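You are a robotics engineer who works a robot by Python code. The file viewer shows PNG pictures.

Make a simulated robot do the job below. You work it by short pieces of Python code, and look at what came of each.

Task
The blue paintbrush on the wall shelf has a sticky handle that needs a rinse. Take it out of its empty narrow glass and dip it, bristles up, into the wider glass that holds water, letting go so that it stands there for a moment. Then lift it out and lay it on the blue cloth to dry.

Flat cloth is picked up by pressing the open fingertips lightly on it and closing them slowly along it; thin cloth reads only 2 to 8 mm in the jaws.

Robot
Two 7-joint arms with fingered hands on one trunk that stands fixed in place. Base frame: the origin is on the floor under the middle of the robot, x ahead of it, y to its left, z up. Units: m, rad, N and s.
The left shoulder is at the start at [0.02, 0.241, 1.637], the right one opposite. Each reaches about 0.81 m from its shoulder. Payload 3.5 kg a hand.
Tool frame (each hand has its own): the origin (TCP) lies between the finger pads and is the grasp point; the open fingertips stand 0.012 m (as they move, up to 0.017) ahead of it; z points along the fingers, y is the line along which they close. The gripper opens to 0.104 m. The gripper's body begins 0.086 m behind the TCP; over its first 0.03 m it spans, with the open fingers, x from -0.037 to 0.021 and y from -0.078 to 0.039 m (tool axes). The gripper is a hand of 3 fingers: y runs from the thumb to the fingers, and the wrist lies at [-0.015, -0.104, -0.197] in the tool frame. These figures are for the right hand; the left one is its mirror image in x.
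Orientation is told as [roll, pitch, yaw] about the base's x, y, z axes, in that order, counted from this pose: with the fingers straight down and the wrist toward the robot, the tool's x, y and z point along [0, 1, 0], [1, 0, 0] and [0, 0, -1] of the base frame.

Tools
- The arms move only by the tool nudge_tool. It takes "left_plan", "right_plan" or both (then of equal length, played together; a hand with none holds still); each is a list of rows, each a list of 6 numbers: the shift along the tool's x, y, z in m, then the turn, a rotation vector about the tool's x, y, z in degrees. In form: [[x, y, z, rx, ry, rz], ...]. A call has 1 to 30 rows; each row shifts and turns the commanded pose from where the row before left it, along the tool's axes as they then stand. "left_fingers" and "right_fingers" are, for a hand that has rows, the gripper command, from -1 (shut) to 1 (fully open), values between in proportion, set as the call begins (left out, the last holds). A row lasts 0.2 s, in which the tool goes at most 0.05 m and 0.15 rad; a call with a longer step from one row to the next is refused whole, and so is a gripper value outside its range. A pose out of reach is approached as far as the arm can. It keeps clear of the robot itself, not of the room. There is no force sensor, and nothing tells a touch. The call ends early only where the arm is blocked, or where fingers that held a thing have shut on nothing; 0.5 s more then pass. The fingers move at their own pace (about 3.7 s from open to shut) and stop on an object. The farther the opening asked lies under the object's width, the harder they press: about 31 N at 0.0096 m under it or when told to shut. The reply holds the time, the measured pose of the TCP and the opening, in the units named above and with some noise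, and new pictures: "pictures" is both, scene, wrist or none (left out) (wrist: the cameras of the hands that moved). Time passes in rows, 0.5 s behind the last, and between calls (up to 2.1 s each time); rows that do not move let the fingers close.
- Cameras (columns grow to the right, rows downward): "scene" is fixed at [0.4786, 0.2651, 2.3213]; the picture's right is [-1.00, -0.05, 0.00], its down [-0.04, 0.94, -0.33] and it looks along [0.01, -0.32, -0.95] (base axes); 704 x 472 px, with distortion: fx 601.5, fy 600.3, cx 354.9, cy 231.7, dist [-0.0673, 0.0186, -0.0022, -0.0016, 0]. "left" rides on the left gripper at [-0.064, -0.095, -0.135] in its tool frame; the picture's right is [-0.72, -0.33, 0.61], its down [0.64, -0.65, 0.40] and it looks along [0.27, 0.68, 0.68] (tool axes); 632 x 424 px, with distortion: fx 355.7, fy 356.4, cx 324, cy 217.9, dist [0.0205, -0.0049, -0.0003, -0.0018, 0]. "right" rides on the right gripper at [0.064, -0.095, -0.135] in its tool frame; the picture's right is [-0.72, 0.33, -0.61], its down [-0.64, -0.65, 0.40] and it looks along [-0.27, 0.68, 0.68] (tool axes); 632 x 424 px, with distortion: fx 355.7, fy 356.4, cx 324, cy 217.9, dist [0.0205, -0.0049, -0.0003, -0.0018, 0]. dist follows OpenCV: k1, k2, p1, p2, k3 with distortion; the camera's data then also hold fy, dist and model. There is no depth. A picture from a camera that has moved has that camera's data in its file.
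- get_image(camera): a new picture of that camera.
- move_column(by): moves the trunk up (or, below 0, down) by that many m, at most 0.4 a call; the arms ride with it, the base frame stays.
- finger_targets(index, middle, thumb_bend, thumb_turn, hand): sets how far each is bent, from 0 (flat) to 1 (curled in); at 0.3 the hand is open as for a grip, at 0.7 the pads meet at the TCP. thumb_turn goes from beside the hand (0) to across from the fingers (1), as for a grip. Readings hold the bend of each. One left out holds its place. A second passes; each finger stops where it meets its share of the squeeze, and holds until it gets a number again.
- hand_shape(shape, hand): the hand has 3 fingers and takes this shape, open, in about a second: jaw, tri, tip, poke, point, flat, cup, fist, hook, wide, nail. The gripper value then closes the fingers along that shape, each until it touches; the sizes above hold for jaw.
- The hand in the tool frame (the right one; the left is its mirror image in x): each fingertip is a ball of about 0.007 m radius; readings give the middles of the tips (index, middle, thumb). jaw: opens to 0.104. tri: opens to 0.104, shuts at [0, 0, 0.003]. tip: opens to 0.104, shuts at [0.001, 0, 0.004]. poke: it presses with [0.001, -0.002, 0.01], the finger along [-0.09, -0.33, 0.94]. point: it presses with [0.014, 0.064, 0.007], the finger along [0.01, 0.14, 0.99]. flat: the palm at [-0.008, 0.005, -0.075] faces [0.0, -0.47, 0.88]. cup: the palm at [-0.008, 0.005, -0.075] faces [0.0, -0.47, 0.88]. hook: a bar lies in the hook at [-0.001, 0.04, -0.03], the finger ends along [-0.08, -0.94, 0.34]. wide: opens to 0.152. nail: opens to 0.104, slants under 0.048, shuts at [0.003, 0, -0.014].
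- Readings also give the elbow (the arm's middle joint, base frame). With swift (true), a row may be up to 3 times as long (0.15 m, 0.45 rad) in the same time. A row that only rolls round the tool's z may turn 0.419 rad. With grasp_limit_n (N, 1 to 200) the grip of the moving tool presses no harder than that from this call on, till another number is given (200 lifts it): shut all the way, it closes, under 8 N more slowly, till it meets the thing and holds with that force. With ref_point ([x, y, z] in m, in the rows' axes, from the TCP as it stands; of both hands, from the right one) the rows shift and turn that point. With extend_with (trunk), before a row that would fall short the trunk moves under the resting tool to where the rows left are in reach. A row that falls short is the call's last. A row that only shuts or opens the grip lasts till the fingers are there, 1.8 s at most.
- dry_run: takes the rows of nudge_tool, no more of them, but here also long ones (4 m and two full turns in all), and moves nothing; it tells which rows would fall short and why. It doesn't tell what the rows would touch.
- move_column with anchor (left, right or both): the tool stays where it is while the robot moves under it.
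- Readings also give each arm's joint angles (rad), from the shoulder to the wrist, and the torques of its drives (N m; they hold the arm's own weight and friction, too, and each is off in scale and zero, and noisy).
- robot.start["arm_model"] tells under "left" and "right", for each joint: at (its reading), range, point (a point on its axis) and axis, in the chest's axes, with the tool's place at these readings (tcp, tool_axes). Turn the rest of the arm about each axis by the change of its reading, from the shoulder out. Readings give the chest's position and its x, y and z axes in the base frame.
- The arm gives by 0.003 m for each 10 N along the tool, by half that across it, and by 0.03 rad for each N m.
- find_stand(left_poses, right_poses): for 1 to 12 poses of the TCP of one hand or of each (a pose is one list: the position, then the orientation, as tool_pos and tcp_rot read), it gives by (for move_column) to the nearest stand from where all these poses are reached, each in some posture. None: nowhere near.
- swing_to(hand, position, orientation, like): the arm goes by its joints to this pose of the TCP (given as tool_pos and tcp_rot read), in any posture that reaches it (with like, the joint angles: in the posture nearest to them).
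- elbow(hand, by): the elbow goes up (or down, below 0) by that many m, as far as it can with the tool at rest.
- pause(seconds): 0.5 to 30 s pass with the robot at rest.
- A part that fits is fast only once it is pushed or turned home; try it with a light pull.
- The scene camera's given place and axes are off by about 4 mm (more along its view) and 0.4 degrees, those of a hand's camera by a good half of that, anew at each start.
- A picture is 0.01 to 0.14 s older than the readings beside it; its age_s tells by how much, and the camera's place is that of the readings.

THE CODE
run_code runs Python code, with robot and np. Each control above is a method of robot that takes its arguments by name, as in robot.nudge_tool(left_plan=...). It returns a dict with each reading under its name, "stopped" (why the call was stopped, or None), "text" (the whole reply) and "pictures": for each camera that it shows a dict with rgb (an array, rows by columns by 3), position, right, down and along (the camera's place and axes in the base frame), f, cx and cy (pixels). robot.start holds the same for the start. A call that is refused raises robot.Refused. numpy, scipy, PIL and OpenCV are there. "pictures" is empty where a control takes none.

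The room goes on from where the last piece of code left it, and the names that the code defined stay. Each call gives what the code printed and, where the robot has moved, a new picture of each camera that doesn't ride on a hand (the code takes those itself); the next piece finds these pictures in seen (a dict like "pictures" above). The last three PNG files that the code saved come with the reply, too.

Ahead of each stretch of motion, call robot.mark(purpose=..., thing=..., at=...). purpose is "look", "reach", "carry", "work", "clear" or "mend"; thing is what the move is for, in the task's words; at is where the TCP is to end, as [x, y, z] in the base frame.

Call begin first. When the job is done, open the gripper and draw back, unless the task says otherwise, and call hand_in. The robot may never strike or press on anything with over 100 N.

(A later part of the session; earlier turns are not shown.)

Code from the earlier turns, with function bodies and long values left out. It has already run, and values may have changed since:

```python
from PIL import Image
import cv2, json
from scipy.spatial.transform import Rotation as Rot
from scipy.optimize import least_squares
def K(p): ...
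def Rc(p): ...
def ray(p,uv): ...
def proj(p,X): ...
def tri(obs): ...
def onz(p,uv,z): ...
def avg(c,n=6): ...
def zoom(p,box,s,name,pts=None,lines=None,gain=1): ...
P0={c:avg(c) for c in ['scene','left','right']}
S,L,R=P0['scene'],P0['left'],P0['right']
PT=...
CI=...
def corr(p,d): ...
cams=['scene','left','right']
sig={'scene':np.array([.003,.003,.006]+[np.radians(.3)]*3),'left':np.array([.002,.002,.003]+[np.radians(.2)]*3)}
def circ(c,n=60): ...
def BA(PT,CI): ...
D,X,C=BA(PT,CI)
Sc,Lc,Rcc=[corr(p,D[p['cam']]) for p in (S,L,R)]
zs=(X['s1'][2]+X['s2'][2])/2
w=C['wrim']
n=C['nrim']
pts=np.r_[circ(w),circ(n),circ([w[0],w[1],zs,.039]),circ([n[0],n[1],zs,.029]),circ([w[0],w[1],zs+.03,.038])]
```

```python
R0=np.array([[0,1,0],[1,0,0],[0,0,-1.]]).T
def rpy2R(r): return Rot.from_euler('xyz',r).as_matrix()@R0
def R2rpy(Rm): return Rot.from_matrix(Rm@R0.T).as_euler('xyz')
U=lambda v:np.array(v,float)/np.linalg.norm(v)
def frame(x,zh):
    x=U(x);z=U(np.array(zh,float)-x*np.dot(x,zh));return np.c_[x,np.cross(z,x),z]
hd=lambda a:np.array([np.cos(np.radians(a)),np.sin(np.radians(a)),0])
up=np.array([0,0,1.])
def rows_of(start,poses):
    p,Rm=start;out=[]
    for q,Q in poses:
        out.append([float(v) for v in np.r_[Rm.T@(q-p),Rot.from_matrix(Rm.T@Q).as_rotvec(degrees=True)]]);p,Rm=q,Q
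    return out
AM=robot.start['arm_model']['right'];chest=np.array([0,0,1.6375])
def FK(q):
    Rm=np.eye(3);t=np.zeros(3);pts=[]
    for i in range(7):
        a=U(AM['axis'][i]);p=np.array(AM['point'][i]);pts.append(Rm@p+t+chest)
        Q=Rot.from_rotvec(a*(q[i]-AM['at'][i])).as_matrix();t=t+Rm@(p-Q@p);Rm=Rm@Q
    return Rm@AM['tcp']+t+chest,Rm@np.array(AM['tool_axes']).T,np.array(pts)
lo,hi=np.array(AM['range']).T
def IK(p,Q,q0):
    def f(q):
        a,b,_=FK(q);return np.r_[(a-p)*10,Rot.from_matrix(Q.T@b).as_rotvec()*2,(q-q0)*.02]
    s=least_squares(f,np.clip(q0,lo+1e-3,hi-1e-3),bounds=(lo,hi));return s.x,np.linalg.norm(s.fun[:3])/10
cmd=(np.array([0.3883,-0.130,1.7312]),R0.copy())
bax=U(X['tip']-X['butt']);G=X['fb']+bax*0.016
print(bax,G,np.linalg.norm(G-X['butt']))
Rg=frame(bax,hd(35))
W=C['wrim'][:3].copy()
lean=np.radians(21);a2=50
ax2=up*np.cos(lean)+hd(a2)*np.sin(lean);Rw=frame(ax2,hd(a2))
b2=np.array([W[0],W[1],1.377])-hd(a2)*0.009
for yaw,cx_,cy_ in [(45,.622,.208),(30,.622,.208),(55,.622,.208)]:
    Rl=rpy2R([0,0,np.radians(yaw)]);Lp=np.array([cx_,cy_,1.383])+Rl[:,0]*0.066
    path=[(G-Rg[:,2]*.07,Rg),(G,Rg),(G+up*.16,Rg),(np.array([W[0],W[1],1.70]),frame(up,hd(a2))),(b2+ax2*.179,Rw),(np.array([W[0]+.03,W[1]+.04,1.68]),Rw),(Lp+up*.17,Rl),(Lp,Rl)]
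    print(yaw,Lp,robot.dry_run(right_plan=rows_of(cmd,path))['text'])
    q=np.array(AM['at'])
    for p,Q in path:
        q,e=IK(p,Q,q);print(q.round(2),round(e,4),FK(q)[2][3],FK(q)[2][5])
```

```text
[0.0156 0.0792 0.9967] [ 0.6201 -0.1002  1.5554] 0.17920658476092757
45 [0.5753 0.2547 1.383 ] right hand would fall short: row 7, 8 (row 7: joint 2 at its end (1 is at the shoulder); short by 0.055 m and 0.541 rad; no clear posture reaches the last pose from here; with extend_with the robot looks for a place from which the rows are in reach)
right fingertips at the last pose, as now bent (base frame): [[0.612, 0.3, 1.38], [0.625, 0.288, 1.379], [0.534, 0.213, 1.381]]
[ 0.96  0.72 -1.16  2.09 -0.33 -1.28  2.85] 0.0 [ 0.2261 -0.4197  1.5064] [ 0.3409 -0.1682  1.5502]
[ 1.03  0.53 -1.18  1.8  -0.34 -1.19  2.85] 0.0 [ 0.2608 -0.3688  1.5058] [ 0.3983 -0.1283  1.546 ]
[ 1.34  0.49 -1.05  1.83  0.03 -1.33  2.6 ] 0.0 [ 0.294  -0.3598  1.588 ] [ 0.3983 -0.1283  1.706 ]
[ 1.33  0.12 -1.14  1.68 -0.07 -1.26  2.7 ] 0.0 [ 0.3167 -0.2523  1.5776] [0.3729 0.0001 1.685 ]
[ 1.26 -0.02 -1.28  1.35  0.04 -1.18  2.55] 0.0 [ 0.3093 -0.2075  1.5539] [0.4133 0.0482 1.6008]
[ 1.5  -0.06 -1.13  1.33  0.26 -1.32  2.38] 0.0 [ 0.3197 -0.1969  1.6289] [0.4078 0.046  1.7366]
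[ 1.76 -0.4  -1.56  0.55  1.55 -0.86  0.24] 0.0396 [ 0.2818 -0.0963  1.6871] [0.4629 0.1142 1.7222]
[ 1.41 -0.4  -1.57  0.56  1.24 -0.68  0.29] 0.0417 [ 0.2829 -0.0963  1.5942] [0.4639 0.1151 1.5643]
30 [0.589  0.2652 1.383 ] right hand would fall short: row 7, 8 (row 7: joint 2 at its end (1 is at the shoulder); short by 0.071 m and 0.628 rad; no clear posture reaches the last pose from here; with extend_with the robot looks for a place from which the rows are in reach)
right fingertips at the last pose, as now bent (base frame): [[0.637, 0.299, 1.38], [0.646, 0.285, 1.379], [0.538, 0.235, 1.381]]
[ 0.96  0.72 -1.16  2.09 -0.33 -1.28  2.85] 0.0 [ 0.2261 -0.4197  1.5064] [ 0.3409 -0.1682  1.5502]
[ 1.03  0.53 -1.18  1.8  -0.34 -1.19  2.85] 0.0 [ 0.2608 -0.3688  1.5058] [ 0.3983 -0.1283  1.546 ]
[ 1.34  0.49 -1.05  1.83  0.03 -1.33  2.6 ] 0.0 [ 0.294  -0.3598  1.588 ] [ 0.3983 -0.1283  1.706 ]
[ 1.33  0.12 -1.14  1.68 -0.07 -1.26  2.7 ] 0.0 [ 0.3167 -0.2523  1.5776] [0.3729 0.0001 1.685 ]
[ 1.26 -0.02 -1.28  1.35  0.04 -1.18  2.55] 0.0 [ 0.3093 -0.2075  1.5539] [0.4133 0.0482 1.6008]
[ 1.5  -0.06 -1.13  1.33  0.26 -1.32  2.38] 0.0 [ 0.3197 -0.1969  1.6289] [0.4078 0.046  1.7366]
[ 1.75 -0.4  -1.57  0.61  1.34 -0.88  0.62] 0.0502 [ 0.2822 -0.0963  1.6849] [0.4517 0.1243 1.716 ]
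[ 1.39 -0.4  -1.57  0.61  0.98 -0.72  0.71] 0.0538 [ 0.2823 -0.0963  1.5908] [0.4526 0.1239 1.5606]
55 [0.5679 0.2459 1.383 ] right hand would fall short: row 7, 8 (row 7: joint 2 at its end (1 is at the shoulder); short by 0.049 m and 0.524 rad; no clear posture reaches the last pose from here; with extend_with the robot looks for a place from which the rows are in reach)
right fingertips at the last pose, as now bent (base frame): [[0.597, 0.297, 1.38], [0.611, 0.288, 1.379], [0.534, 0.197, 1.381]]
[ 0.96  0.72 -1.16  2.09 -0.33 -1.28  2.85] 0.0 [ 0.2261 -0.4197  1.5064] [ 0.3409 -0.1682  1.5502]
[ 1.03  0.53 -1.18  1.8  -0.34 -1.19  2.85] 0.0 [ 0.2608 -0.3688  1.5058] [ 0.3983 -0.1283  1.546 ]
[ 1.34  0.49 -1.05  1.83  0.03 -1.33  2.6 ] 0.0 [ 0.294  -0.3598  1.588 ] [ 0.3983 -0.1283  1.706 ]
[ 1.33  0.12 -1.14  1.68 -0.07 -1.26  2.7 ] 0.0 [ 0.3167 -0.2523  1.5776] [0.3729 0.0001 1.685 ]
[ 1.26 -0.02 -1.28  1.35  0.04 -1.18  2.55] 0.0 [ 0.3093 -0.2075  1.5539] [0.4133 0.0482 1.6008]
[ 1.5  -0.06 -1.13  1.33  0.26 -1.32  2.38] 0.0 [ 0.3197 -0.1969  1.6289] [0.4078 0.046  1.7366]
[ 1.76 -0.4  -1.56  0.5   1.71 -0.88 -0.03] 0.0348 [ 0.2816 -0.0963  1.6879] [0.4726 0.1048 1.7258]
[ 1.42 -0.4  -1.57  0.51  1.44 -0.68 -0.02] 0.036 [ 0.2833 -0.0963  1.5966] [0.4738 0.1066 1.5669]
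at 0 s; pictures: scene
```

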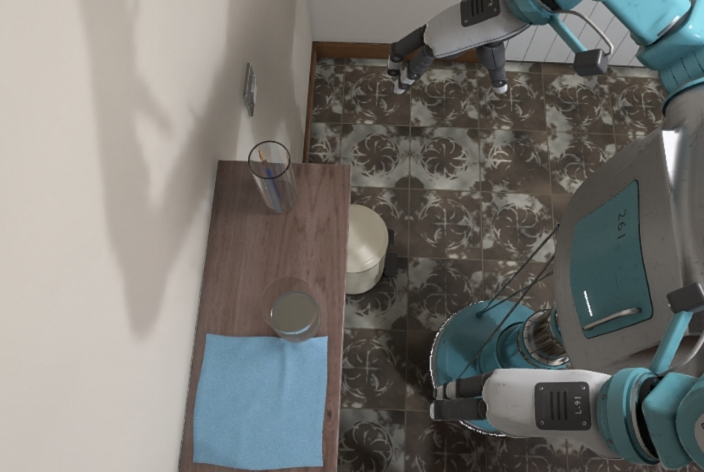

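```python
AM=robot.start['arm_model']['left'];lo,hi=np.array(AM['range']).T
cmd=(np.array([0.3426,0.2249,1.7552]),R0.copy())
Rg=frame(-bax,hd(-55))
a2=-45;ax2=up*np.cos(lean)+hd(a2)*np.sin(lean);Rw=frame(-ax2,hd(a2))
b2=np.array([W[0],W[1],1.377])-hd(a2)*0.009
Rl=rpy2R([0,0,np.radians(-52)]);Lp=np.array([.62,.225,1.383])-Rl[:,0]*0.045
path=[(G-Rg[:,2]*.05+up*.015,Rg),(G,Rg),(G+up*.16,Rg),(np.array([W[0],W[1],1.70]),frame(-up,hd(a2))),(b2+ax2*.179,Rw),(np.array([W[0]+.03,W[1]-.03,1.68]),Rw),(Lp+up*.17,Rl),(Lp,Rl)]
print(Lp,robot.dry_run(left_plan=rows_of(cmd,path))['text'])
q=np.array(AM['at'])
for p,Q in path:
    q,e=IK(p,Q,q);print(q.round(2),round(e,4),FK(q)[2][3],FK(q)[2][5],'cam',p+Q@[-.064,-.095,-.135])
print('back edge',[onz(Sc,uv,1.367) for uv in [(218,160),(198,318),(180,460)]],[onz(Lc,uv,1.367) for uv in [(560,26),(420,149),(295,260)]])
print('front edge',[onz(Sc,uv,1.367) for uv in [(350,165),(344,318),(337,465)]])
print('jar',onz(Lc,(352,288),1.367))
```

```text
[0.5845 0.1973 1.383 ] every row is in reach
left fingertips at the last pose, as now bent (base frame): [[0.616, 0.148, 1.38], [0.63, 0.158, 1.379], [0.548, 0.244, 1.381]]
[ 1.02  0.25 -1.17  1.67 -0.35 -0.95  2.9 ] 0.0001 [0.2798 0.2903 1.4898] [0.3921 0.0407 1.5478] cam [0.4369 0.0015 1.6294]
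[ 1.05  0.09 -1.19  1.41 -0.42 -0.86  2.96] 0.0 [0.2875 0.2425 1.4953] [ 0.4209 -0.0002  1.5354] cam [ 0.4657 -0.0393  1.6172]
[ 1.36  0.07 -1.08  1.46 -0.02 -1.02  2.71] 0.0 [0.3185 0.2362 1.5861] [ 0.4209 -0.0002  1.6954] cam [ 0.4657 -0.0393  1.7772]
[ 1.24  0.58 -1.    2.    0.07 -1.22  2.66] 0.0 [0.2758 0.3861 1.5659] [0.3664 0.1496 1.6849] cam [0.4171 0.1123 1.764 ]
[ 1.18  0.45 -1.19  1.75  0.11 -1.2   2.51] 0.0 [0.2859 0.3482 1.5403] [0.4109 0.1052 1.6007] cam [0.4787 0.0507 1.6522]
[ 1.43  0.44 -1.06  1.76  0.4  -1.37  2.34] 0.0 [0.3033 0.345  1.6127] [0.4019 0.1142 1.7366] cam [0.4697 0.0597 1.7881]
[ 1.41  0.47 -0.75  1.09  1.33 -1.55 -0.43] 0.0001 [0.2976 0.3597 1.6146] [0.5319 0.2889 1.7502] cam [0.4756 0.2328 1.688 ]
[ 1.08  0.51 -0.78  1.15  1.27 -1.26 -0.53] 0.0 [0.2699 0.3703 1.5258] [0.5321 0.2889 1.5802] cam [0.4756 0.2328 1.518 ]
back edge [array([ 0.7393, -0.1934,  1.367 ]), array([0.7387, 0.0878, 1.367 ]), array([0.7398, 0.3052, 1.367 ])] [array([ 0.7391, -0.165 ,  1.367 ]), array([0.739 , 0.1304, 1.367 ]), array([0.7358, 0.4748, 1.367 ])]
front edge [array([ 0.5071, -0.1935,  1.367 ]), array([0.5043, 0.077 , 1.367 ]), array([0.5038, 0.3006, 1.367 ])]
jar [0.5901 0.3827 1.367 ]
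at 0 s; pictures: scene
```

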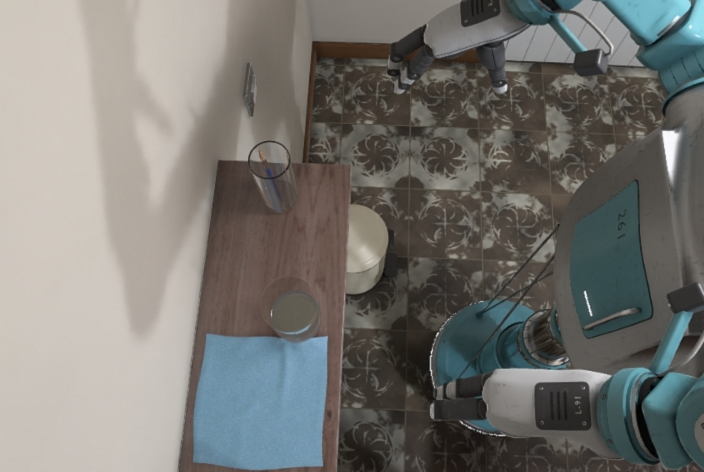

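```python
from scipy.spatial.transform import Slerp
from scipy.interpolate import PchipInterpolator
def ease(n):
    t=np.arange(1,n+1)/n;return (1-np.cos(np.pi*t))/2
def line(a,b,n):
    sl=Slerp([0,1],Rot.from_matrix([a[1],b[1]]))
    return [(a[0]+(b[0]-a[0])*s,sl(min(s,1)).as_matrix()) for s in ease(n)]
def state(r):
    return np.array(r['left_tool_pos']),rpy2R(r['left_tcp_rot'])
def go(poses,**kw):
    global cmd,last
    rows=rows_of(cmd,poses);a=np.array(rows)
    assert np.linalg.norm(a[:,:3],axis=1).max()<.05 and np.radians(np.linalg.norm(a[:,3:],axis=1).max())<.15,a
    r=robot.nudge_tool(left_plan=rows,**kw);last=r;cmd=(poses[-1][0].copy(),poses[-1][1].copy())
    p,Q=state(r)
    print('stopped',r['stopped'],'t',r['t'],'pos',p,'err',p-cmd[0],'rot err',Rot.from_matrix(cmd[1].T@Q).as_rotvec(degrees=True),'w',r['left_gripper_width'],'\n tips',r['left_fingertips'],'bend',r['left_bend'],'\n q',r['left_joint angles'],'tau',r['left_joint torques'],'chest',r['chest position'])
    return r
def cam(c,n=4):
    p=avg(c,n);p['cam']=c;q=corr(p,D[c]);q['raw']=p;return q
z=hd(-55);Rg=frame(-(bax-z*np.dot(bax,z)),z)
pre=(G-z*.045+up*.012,Rg)
pl=line(cmd,pre,22)
print(robot.dry_run(left_plan=rows_of(cmd,pl+[(G,Rg),(G+up*.155,Rg)]))['text'])
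robot.mark(purpose='reach',thing='blue paintbrush',at=[float(v) for v in G])
go(pl,left_fingers=-0.2)
L1,R1,S1=cam('left'),cam('right'),cam('scene')
bp=np.array([X[k] for k in ['tip','bb','fb','butt']])
zoom(L1,(0,0,632,424),2,'l.png',np.r_[bp,circ(C['nrim'])])
zoom(R1,(0,0,632,424),2,'r.png',bp)
```

```text
every row is in reach
left fingertips at the last pose, as now bent (base frame): [[0.67, -0.069, 1.713], [0.67, -0.07, 1.696], [0.573, -0.135, 1.714]]
stopped None t 4.8 pos [ 0.5957 -0.0635  1.5665] err [ 0.0015 -0.0002 -0.0009] rot err [0.1638 0.1697 0.0755] w 0.0418 
 tips [[-0.0067, 0.0271, 0.004], [0.0111, 0.0281, 0.0036], [-0.001, -0.0291, 0.0031]] bend [0.54, 0.54, 0.53, 1.0] 
 q [0.974, 0.209, -1.077, 1.66, -0.272, -0.942, 2.726] tau [13.16, -1.13, 5.85, 3.16, -0.63, 0.44, 0.12] chest [-0.0005, 0.0003, 1.6374]
at 5 s; pictures: scene, l.png, r.png
```

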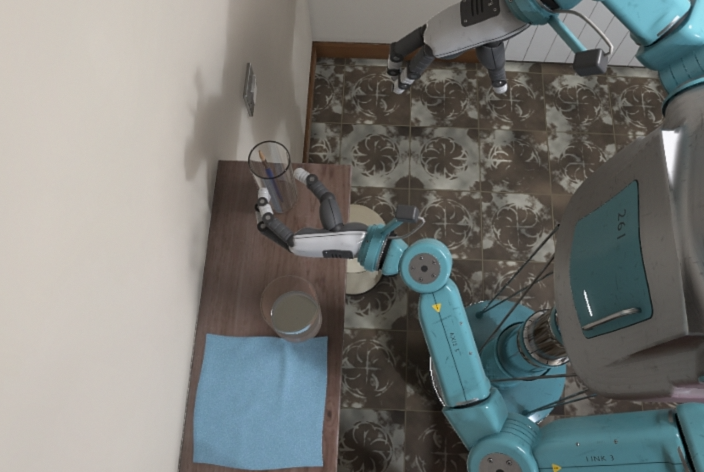

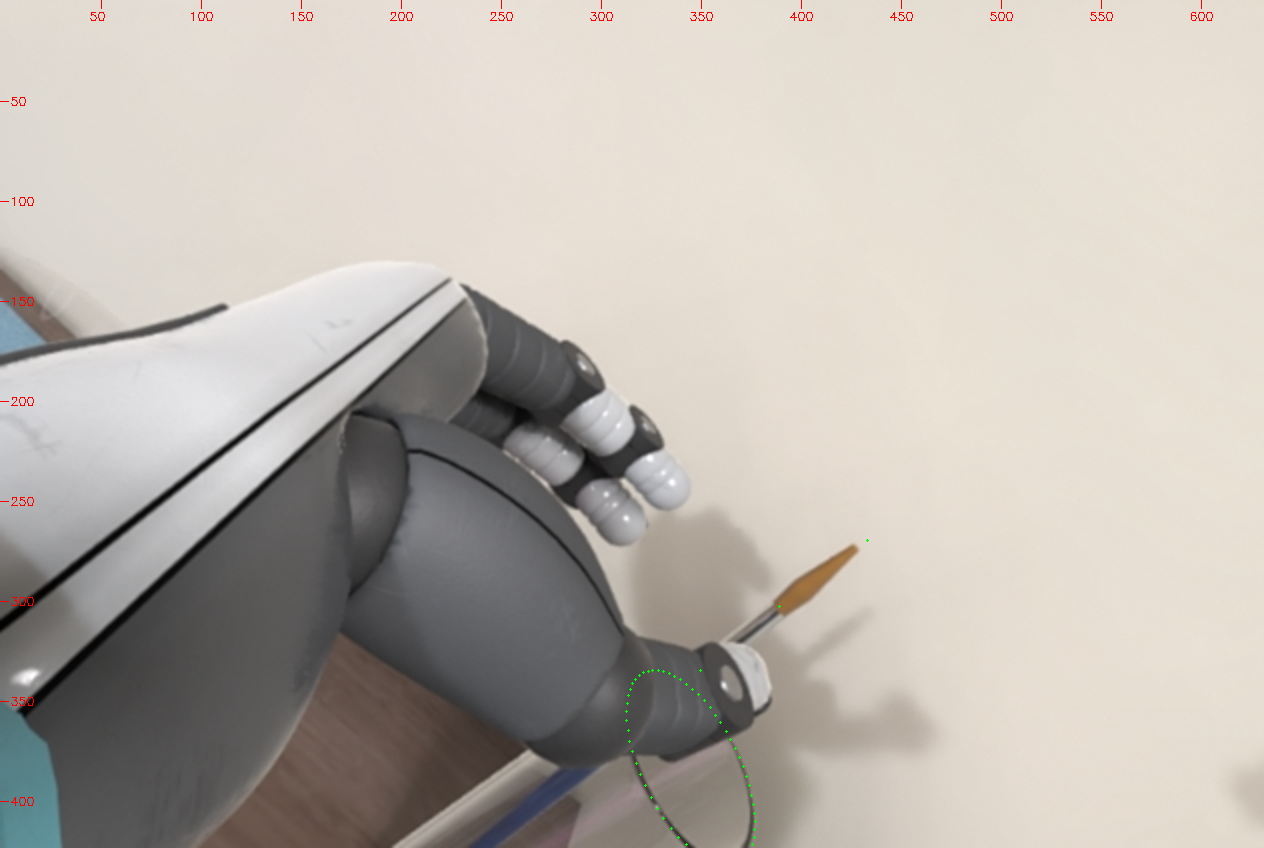

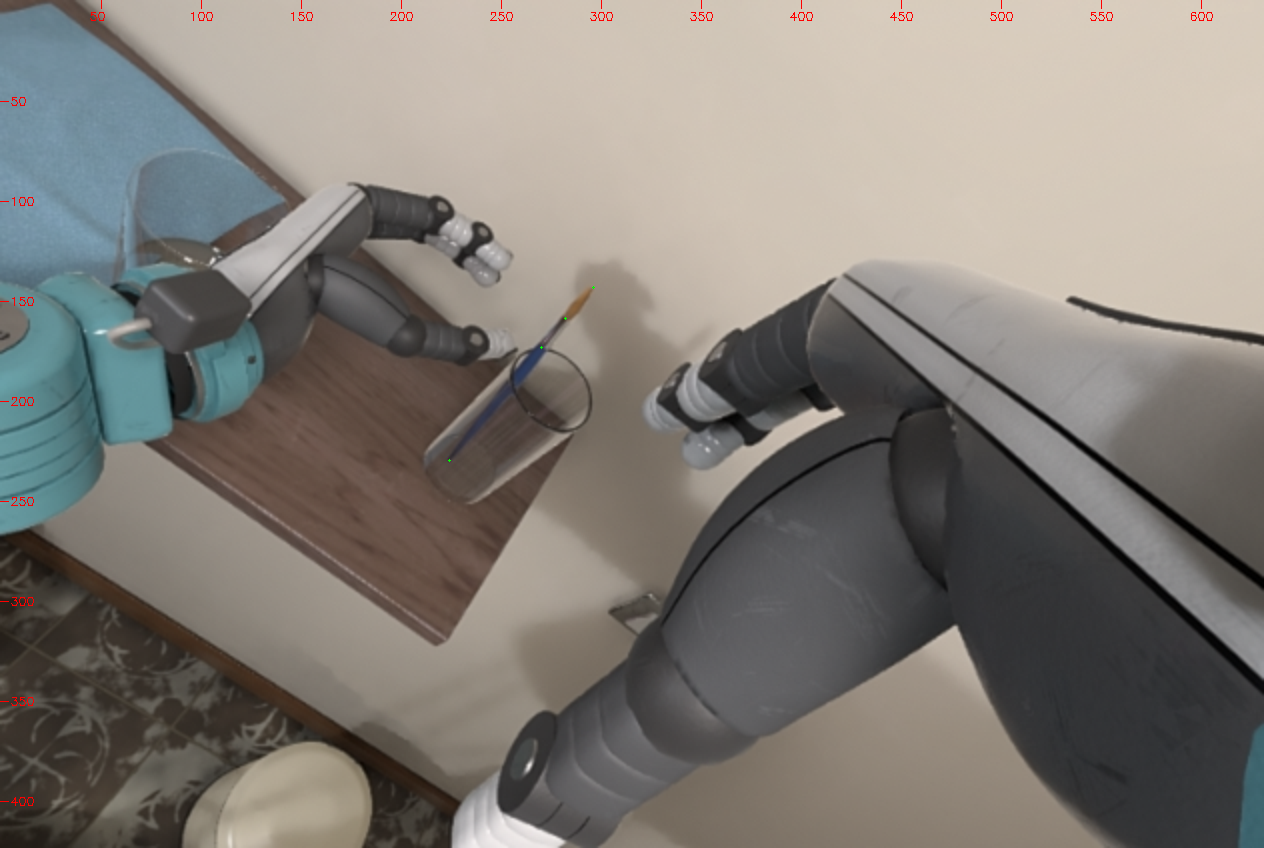

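```python
def meas(n=8):
    rs=[robot.get_image(camera='scene') for i in range(n)]
    p=np.mean([r['left_tool_pos'] for r in rs],0);Q=Rot.from_matrix([rpy2R(r['left_tcp_rot']) for r in rs]).mean().as_matrix()
    return p,Q,np.mean([r['left_fingertips'] for r in rs],0)
try:
    p1,Q1,t1=meas()
except Exception as e:
    print(e);p1,Q1=state(last);t1=np.array(last['left_fingertips'])
print(p1-cmd[0],Rot.from_matrix(cmd[1].T@Q1).as_rotvec(degrees=True),t1)
T1=p1+t1@Q1.T
zoom(L1,(280,200,450,424),5,'l.png',np.r_[bp,T1,circ(C['nrim'])])
zoom(R1,(210,105,310,200),10,'r.png',np.r_[bp,T1])
zoom(S1,(240,135,330,225),11,'s.png',np.r_[bp,T1])
```

```text
'left_tool_pos'
[ 0.0015 -0.0002 -0.0009] [0.1638 0.1697 0.0755] [[-0.0067  0.0271  0.004 ]
 [ 0.0111  0.0281  0.0036]
 [-0.001  -0.0291  0.0031]]
at 5 s; pictures: l.png, r.png, s.png
```

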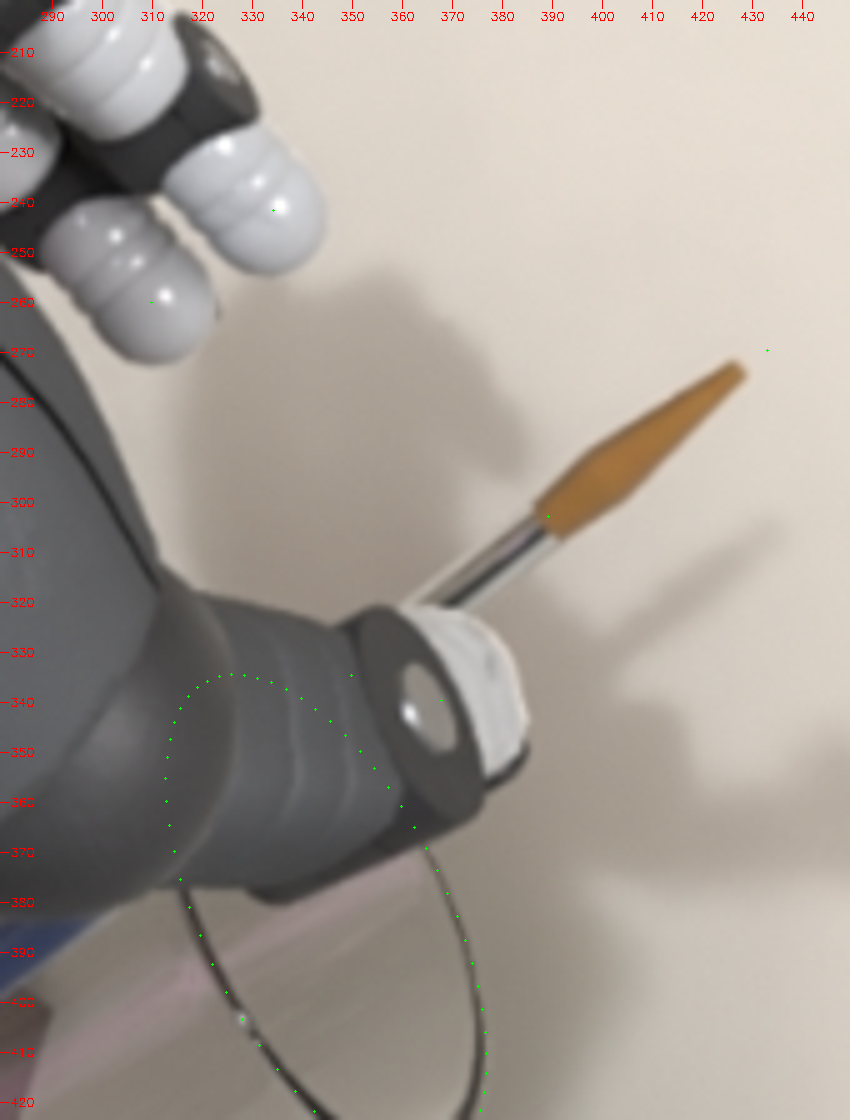

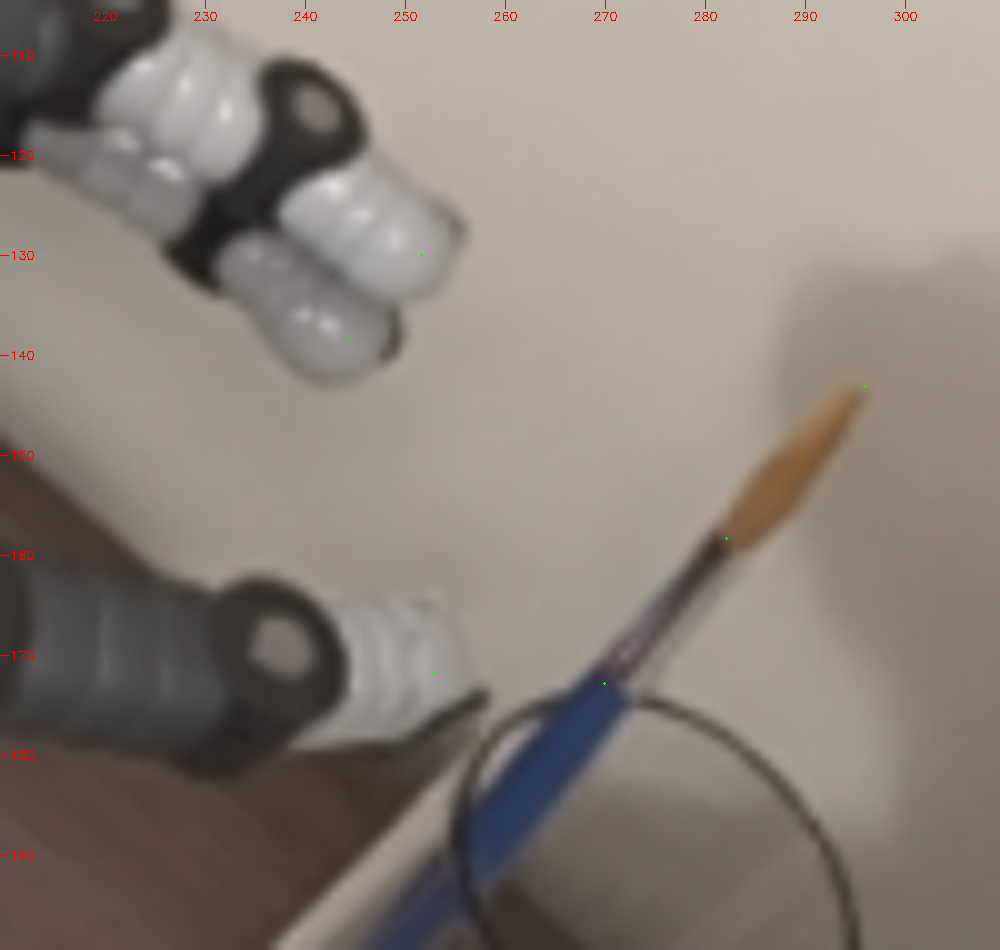

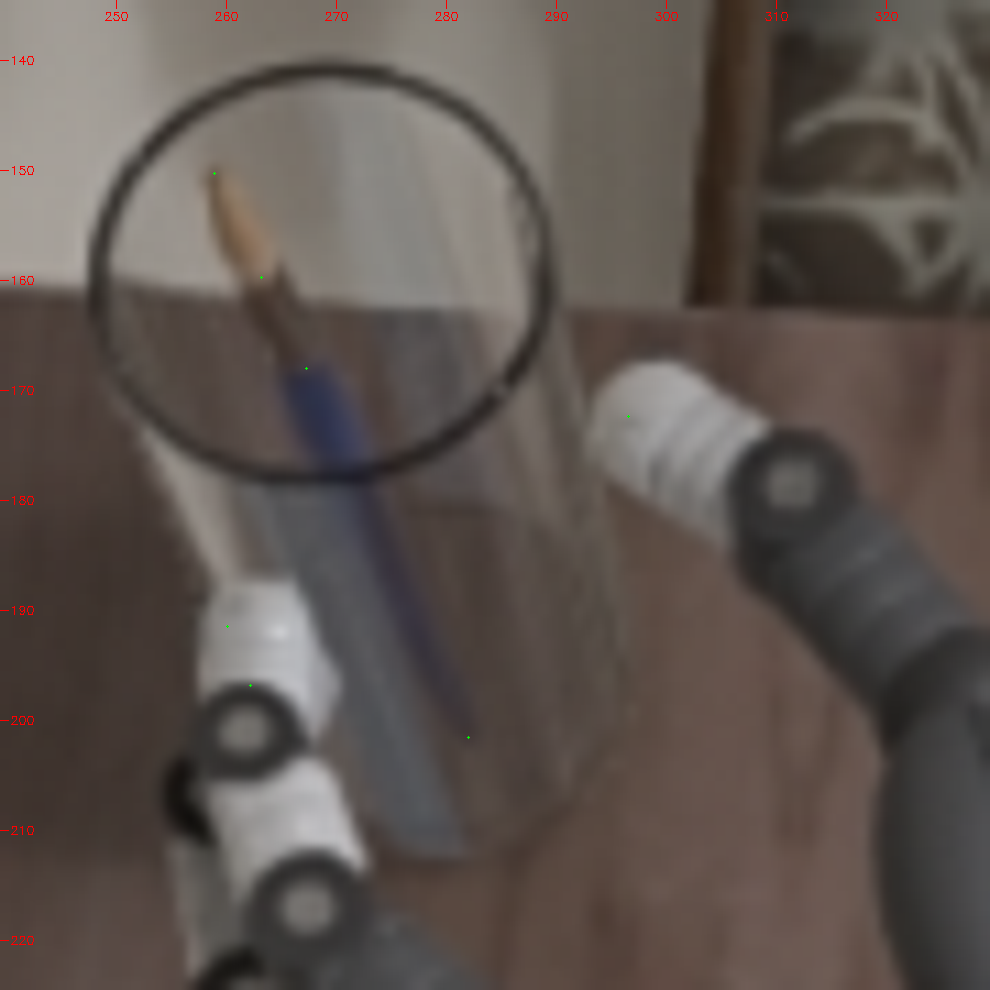

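```python
def BA2(PT,CI,KN,moving):
    pn=list(PT);cn=list(CI);nm=len(moving)
    x0=np.r_[np.concatenate([D[c] for c in cams]),np.concatenate([tri(PT[k])[0] for k in pn]),np.concatenate([C[k] for k in cn]),np.zeros(6*nm)]
    def un(x):
        D={c:x[6*i:6*i+6] for i,c in enumerate(cams)}
        X={k:x[18+3*i:21+3*i] for i,k in enumerate(pn)};o=18+3*len(pn)
        C={k:x[o+4*i:o+4*i+4] for i,k in enumerate(cn)};return D,X,C
    def f(x):
        D,X,C=un(x);r=[D[c]/sig[c] for c in cams];cache={}
        E={id(p):x[len(x)-6*nm+6*i:][:6] for i,p in enumerate(moving)}
        for e in E.values(): r.append(e/np.array([.0006]*3+[.002]*3))
        def cp(p):
            if id(p) not in cache: cache[id(p)]=corr(p,D[p['cam']]+E.get(id(p),0))
            return cache[id(p)]
        for k in pn:
            for p,uv in PT[k]: r.append((proj(cp(p),X[k])[0]-uv)/.7)
        for k in KN: r.append((X[k]-KN[k])/.0007)
        for k in cn:
            for p,uvs in CI[k][0]:
                q=proj(cp(p),circ(C[k],120));e=np.roll(q,-1,0)-q;e/=np.linalg.norm(e,axis=1)[:,None];m=(q+np.roll(q,-1,0))/2
                for uv in uvs:
                    i=np.argmin(np.linalg.norm(m-uv,axis=1));v=uv-q[i];r.append([(v[0]*e[i,1]-v[1]*e[i,0])/.7])
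        zs=np.array([X[k][2] for k in ['c1','c2','c3','c4']]);zt=np.array([X[k][2] for k in ['s1','s2']])
        a=np.r_[zs-.003,zt];r.append((a-a.mean())/.002)
        return np.concatenate(r)
    s=least_squares(f,x0,x_scale=.003,loss='soft_l1');print('cost',s.cost,len(s.fun));return un(s.x)
l1,r1,s1=L1['raw'],R1['raw'],S1['raw']
print(r1['position'],R['position'],r1['along'],R['along'])
PT['tip'].append((l1,(427,273.7)));PT['bb'].append((l1,(389.7,303.7)))
PT['tip'].append((r1,(295.3,143.5)))
PT['fi']=[(l1,(332.5,242.3)),(r1,(249.5,128.7)),(S,(263,192))]
PT['fm']=[(l1,(310,260)),(r1,(243,137.3))]
PT['ft']=[(r1,(251,170.5)),(S,(299,173))]
CI['nrim'][0].append((l1,[(315.8,378),(328,403.5),(343,422),(365,372),(375.3,400),(373,420)]))
CI['nrim'][0].append((r1,CI['nrim'][0][1][1]))
tt=np.array([[-.0063,.0277,.004],[.011,.028,.004],[-.0003,-.029,.003]])
Tk=(cmd[0]+p1)/2+tt@cmd[1].T
KN=dict(zip(['fi','fm','ft'],Tk))
D,X,C=BA2(PT,CI,KN,[L,R,l1,r1])
for d in (D,X,C):
    for k in d: print(k,d[k])
print(Tk)
bax=U(X['tip']-X['butt']);print(bax,X['fb']+bax*.016,X['bb']-bax*.0155,G)
```

```text
[ 0.2946 -0.0657  1.8664] [ 0.2945 -0.0656  1.8664] [ 0.6835 -0.2698 -0.6782] [ 0.6838 -0.2697 -0.678 ]
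cost 16.50562063641801 182
scene [-0.0005 -0.0026 -0.0021  0.0048 -0.0016  0.0022]
left [-0.0007 -0.     -0.0001 -0.0021 -0.0014  0.0009]
right [ 0.0011  0.0016  0.0011  0.0021 -0.     -0.001 ]
tip [ 0.6262 -0.1003  1.5977]
bb [ 0.6235 -0.1015  1.5698]
fb [ 0.6234 -0.1037  1.5364]
butt [ 0.6225 -0.1183  1.372 ]
c1 [0.5324 0.108  1.3667]
c2 [0.7267 0.1114 1.3642]
c3 [0.5278 0.3039 1.364 ]
c4 [0.724  0.3074 1.3639]
s1 [ 0.509  -0.1961  1.3616]
s2 [ 0.7449 -0.1967  1.3628]
fi [ 0.62   -0.0507  1.5713]
fm [ 0.6198 -0.0508  1.5543]
ft [ 0.5731 -0.0824  1.5691]
nrim [ 0.6275 -0.1305  1.5099  0.0311]
wrim [0.583  0.0833 1.4854 0.0412]
[[ 0.6202 -0.0506  1.5716]
 [ 0.6196 -0.051   1.5543]
 [ 0.573  -0.0825  1.5689]]
[0.0163 0.0792 0.9967] [ 0.6237 -0.1024  1.5523] [ 0.6233 -0.1027  1.5544] [ 0.6201 -0.1002  1.5554]
at 5 s; pictures: none, as the robot has not moved
```

```python
G=np.array([.6237,-.1025,1.553])
tg=(G-Rg[:,2]*.002,Rg)
robot.mark(purpose='reach',thing='blue paintbrush',at=[float(v) for v in tg[0]])
go(line(cmd,tg,7),left_fingers=-0.55)
L2,R2,S2=cam('left'),cam('right'),cam('scene')
go([cmd]*2,left_fingers=-1,grasp_limit_n=10)
L3,R3,S3=cam('left'),cam('right'),cam('scene')
bp=np.array([X[k] for k in ['tip','bb','fb','butt']])
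def pair(ps,box,s,name,pts=None):
    ims=[]
    for p in ps:
        zoom(p,box,s,'/tmp/_t.bmp',pts);ims.append(np.array(Image.open('/tmp/_t.bmp')))
    Image.fromarray(np.hstack(ims)).save(name)
pair([L2,L3],(250,190,430,424),4,'l.png',bp)
pair([R2,R3],(205,115,315,255),6,'r.png',bp)
pair([S2,S3],(235,130,315,220),8,'s.png',bp)
```

```text
stopped None t 6.7 pos [ 0.6222 -0.1007  1.5529] err [-0.0004  0.0002 -0.0001] rot err [ 0.2213  0.1734 -0.1536] w 0.0224 
 tips [[-0.0057, 0.0176, 0.0039], [0.0106, 0.0193, 0.0042], [-0.0008, -0.0196, 0.0027]] bend [0.61, 0.61, 0.61, 1.0] 
 q [0.993, 0.059, -1.072, 1.414, -0.351, -0.84, 2.763] tau [14.47, -2.23, 5.29, 2.99, -0.53, 0.34, 0.12] chest [-0.0007, 0.0005, 1.6374]
stopped None t 8.3 pos [ 0.6223 -0.1005  1.5529] err [-0.0003  0.0004 -0.0001] rot err [0.2211 0.0585 0.018 ] w 0.002 
 tips [[-0.0065, 0.0068, 0.0036], [0.0116, 0.0085, 0.0036], [0.0001, -0.0095, 0.0033]] bend [0.7, 0.7, 0.68, 1.0] 
 q [0.993, 0.061, -1.072, 1.414, -0.351, -0.84, 2.763] tau [13.88, -1.89, 5.12, 3.16, -0.47, 0.32, 0.08] chest [-0.0007, 0.0005, 1.6374]
at 8 s; pictures: scene, l.png, r.png, s.png
```

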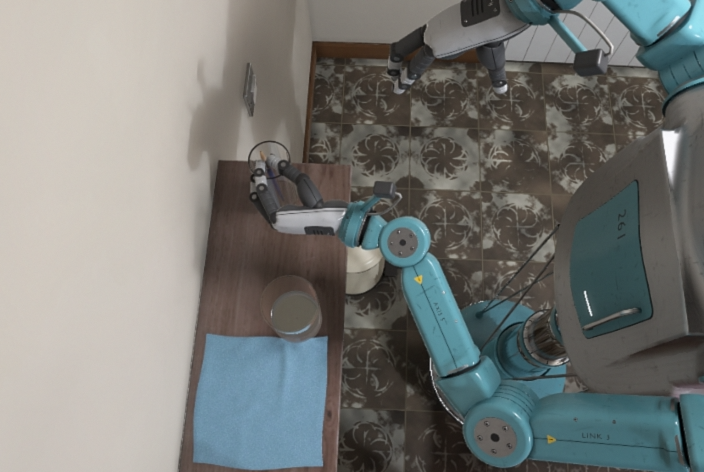

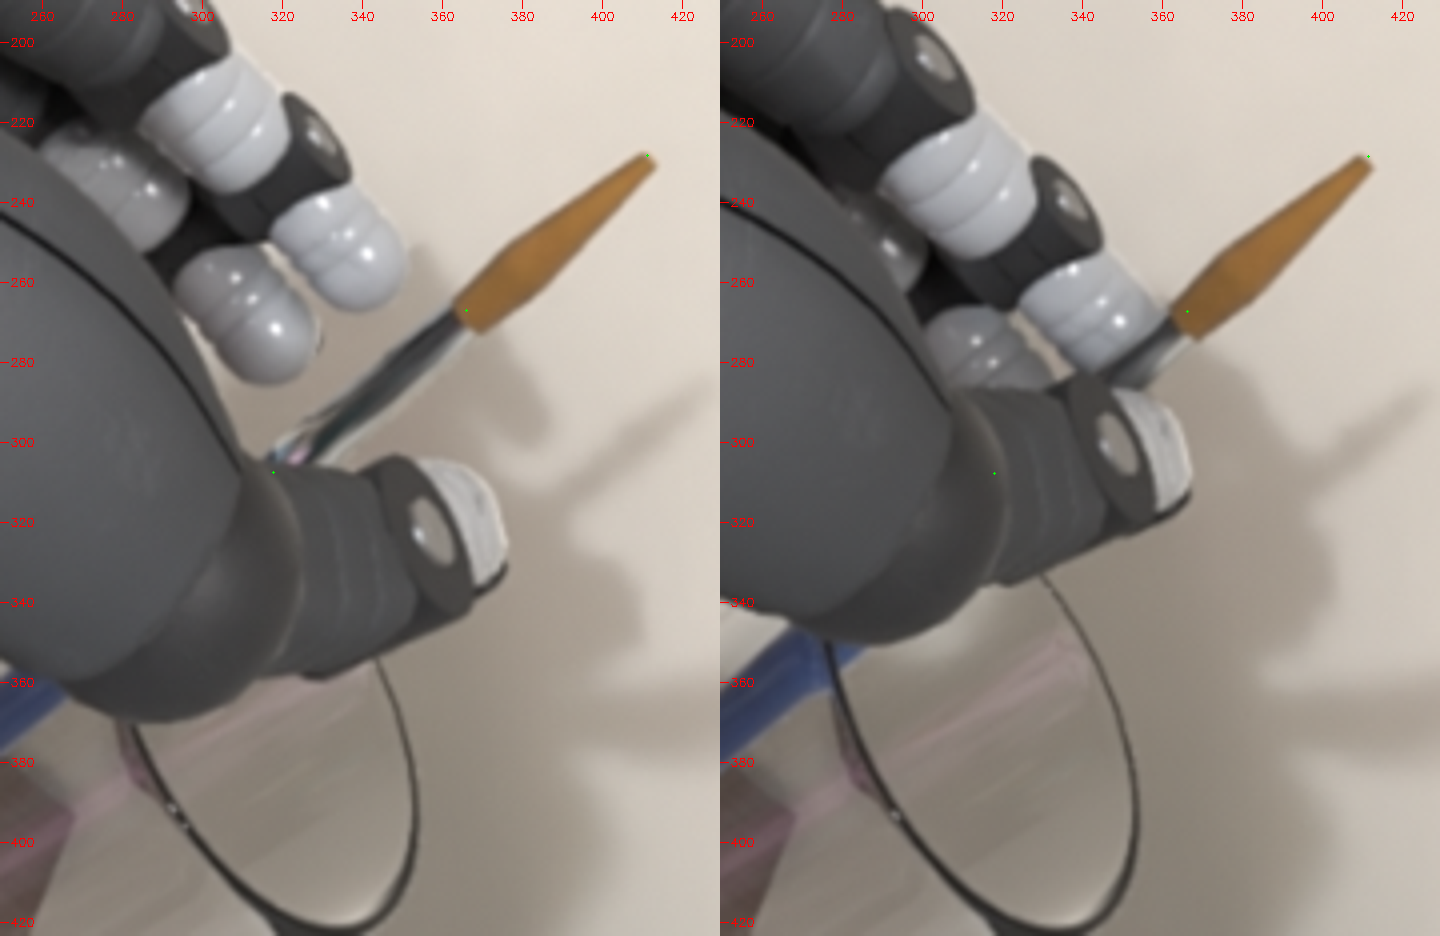

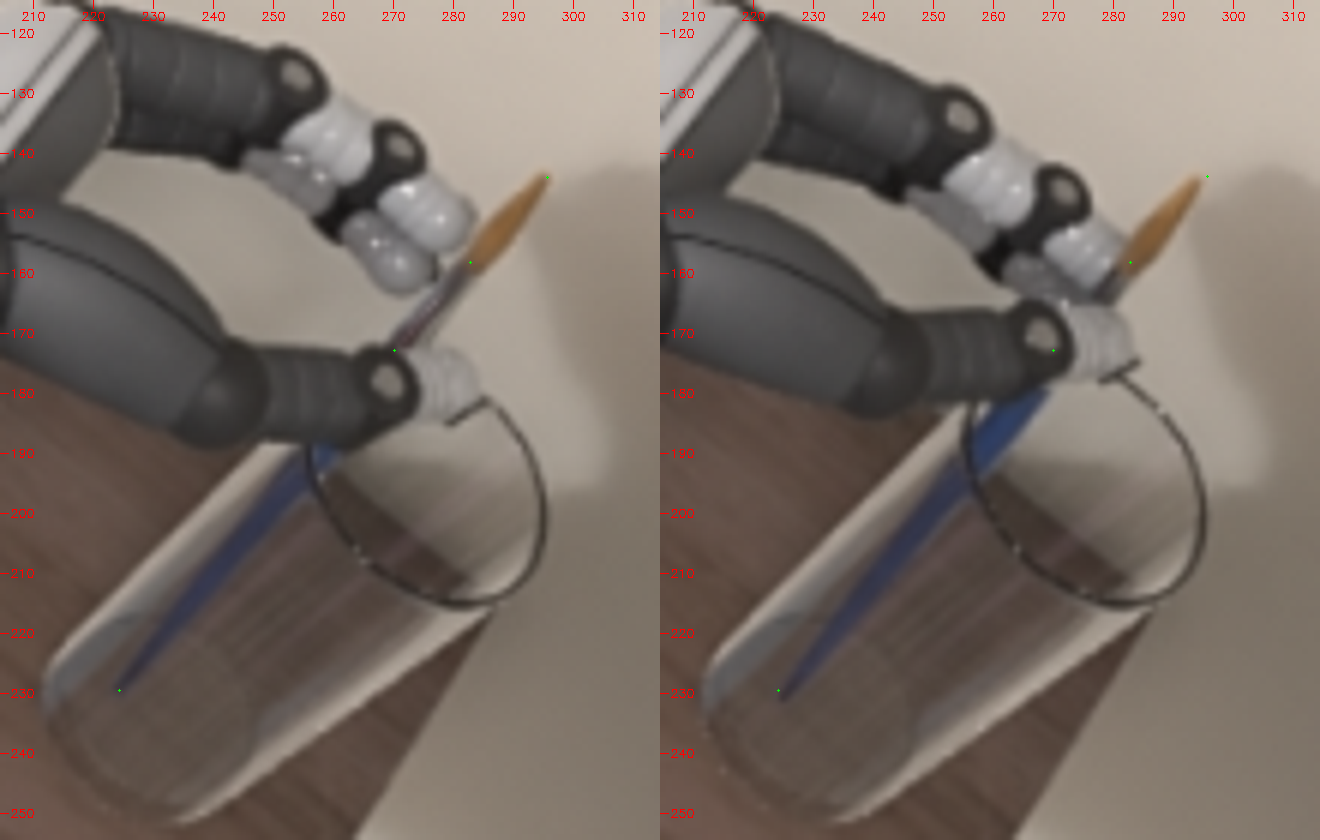

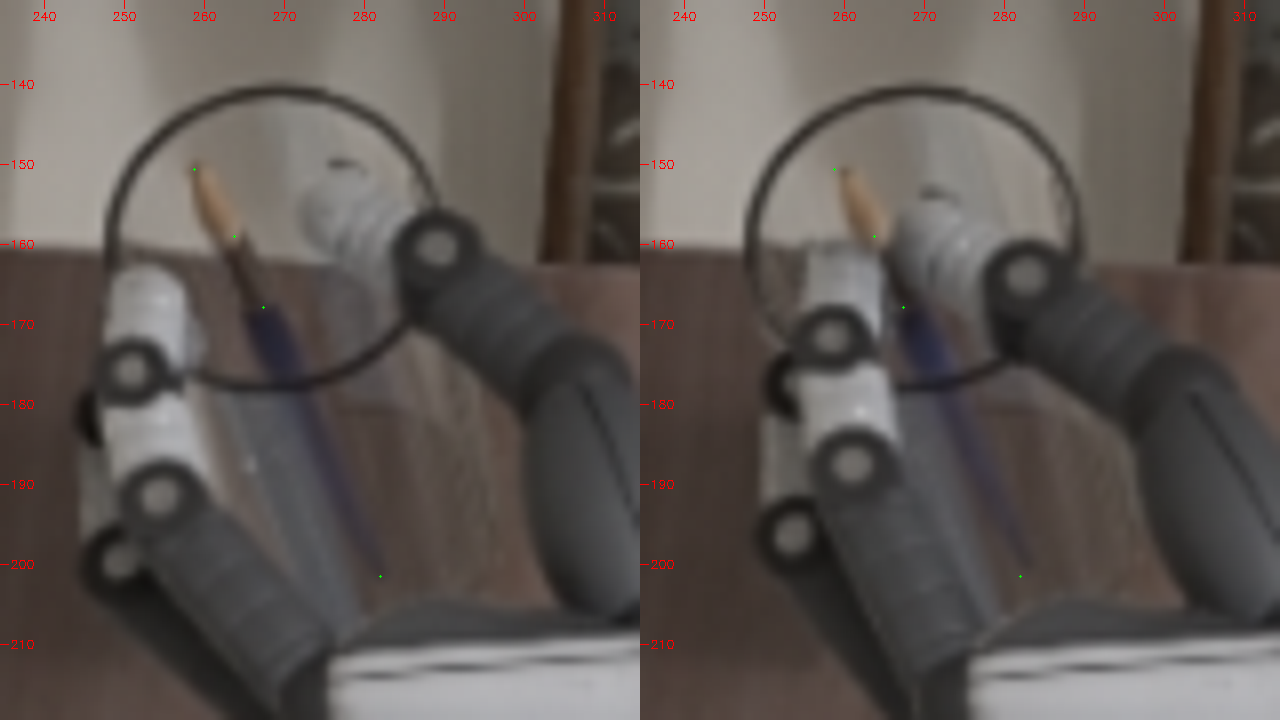

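```python
grip=(cmd[0].copy(),cmd[1].copy())
top=(cmd[0]+np.array([0.001,-0.002,.16]),Rg)
robot.mark(purpose='carry',thing='blue paintbrush',at=[float(v) for v in top[0]])
go(line(cmd,top,12))
L4,R4,S4=cam('left'),cam('right'),cam('scene')
bt=(bp-grip[0])@grip[1];print(bt)
b4=cmd[0]+bt@cmd[1].T
zoom(L4,(0,0,632,424),2,'l.png',b4)
zoom(R4,(180,0,460,260),4,'r.png',np.r_[b4,circ(C['nrim'])])
zoom(S4,(200,50,340,220),6,'s.png',np.r_[b4,circ(C['nrim'])])
```

```text
stopped None t 11.0 pos [ 0.6233 -0.103   1.7119] err [-0.0003 -0.0001 -0.0011] rot err [0.1639 0.0552 0.018 ] w 0.0019 
 tips [[-0.0052, 0.0069, 0.0042], [0.0116, 0.0085, 0.0036], [0.0001, -0.0095, 0.0033]] bend [0.7, 0.7, 0.69, 1.0] 
 q [1.318, 0.024, -0.988, 1.433, 0.019, -1.031, 2.553] tau [15.28, -0.34, 5.46, 1.83, -0.42, 0.55, 0.1] chest [-0.0006, 0.0004, 1.6376]
[[-0.0448  0.0007  0.0017]
 [-0.0168 -0.0005  0.0011]
 [ 0.0167  0.      0.0028]
 [ 0.1812  0.0006  0.0142]]
at 11 s; pictures: scene, l.png, r.png, s.png
```

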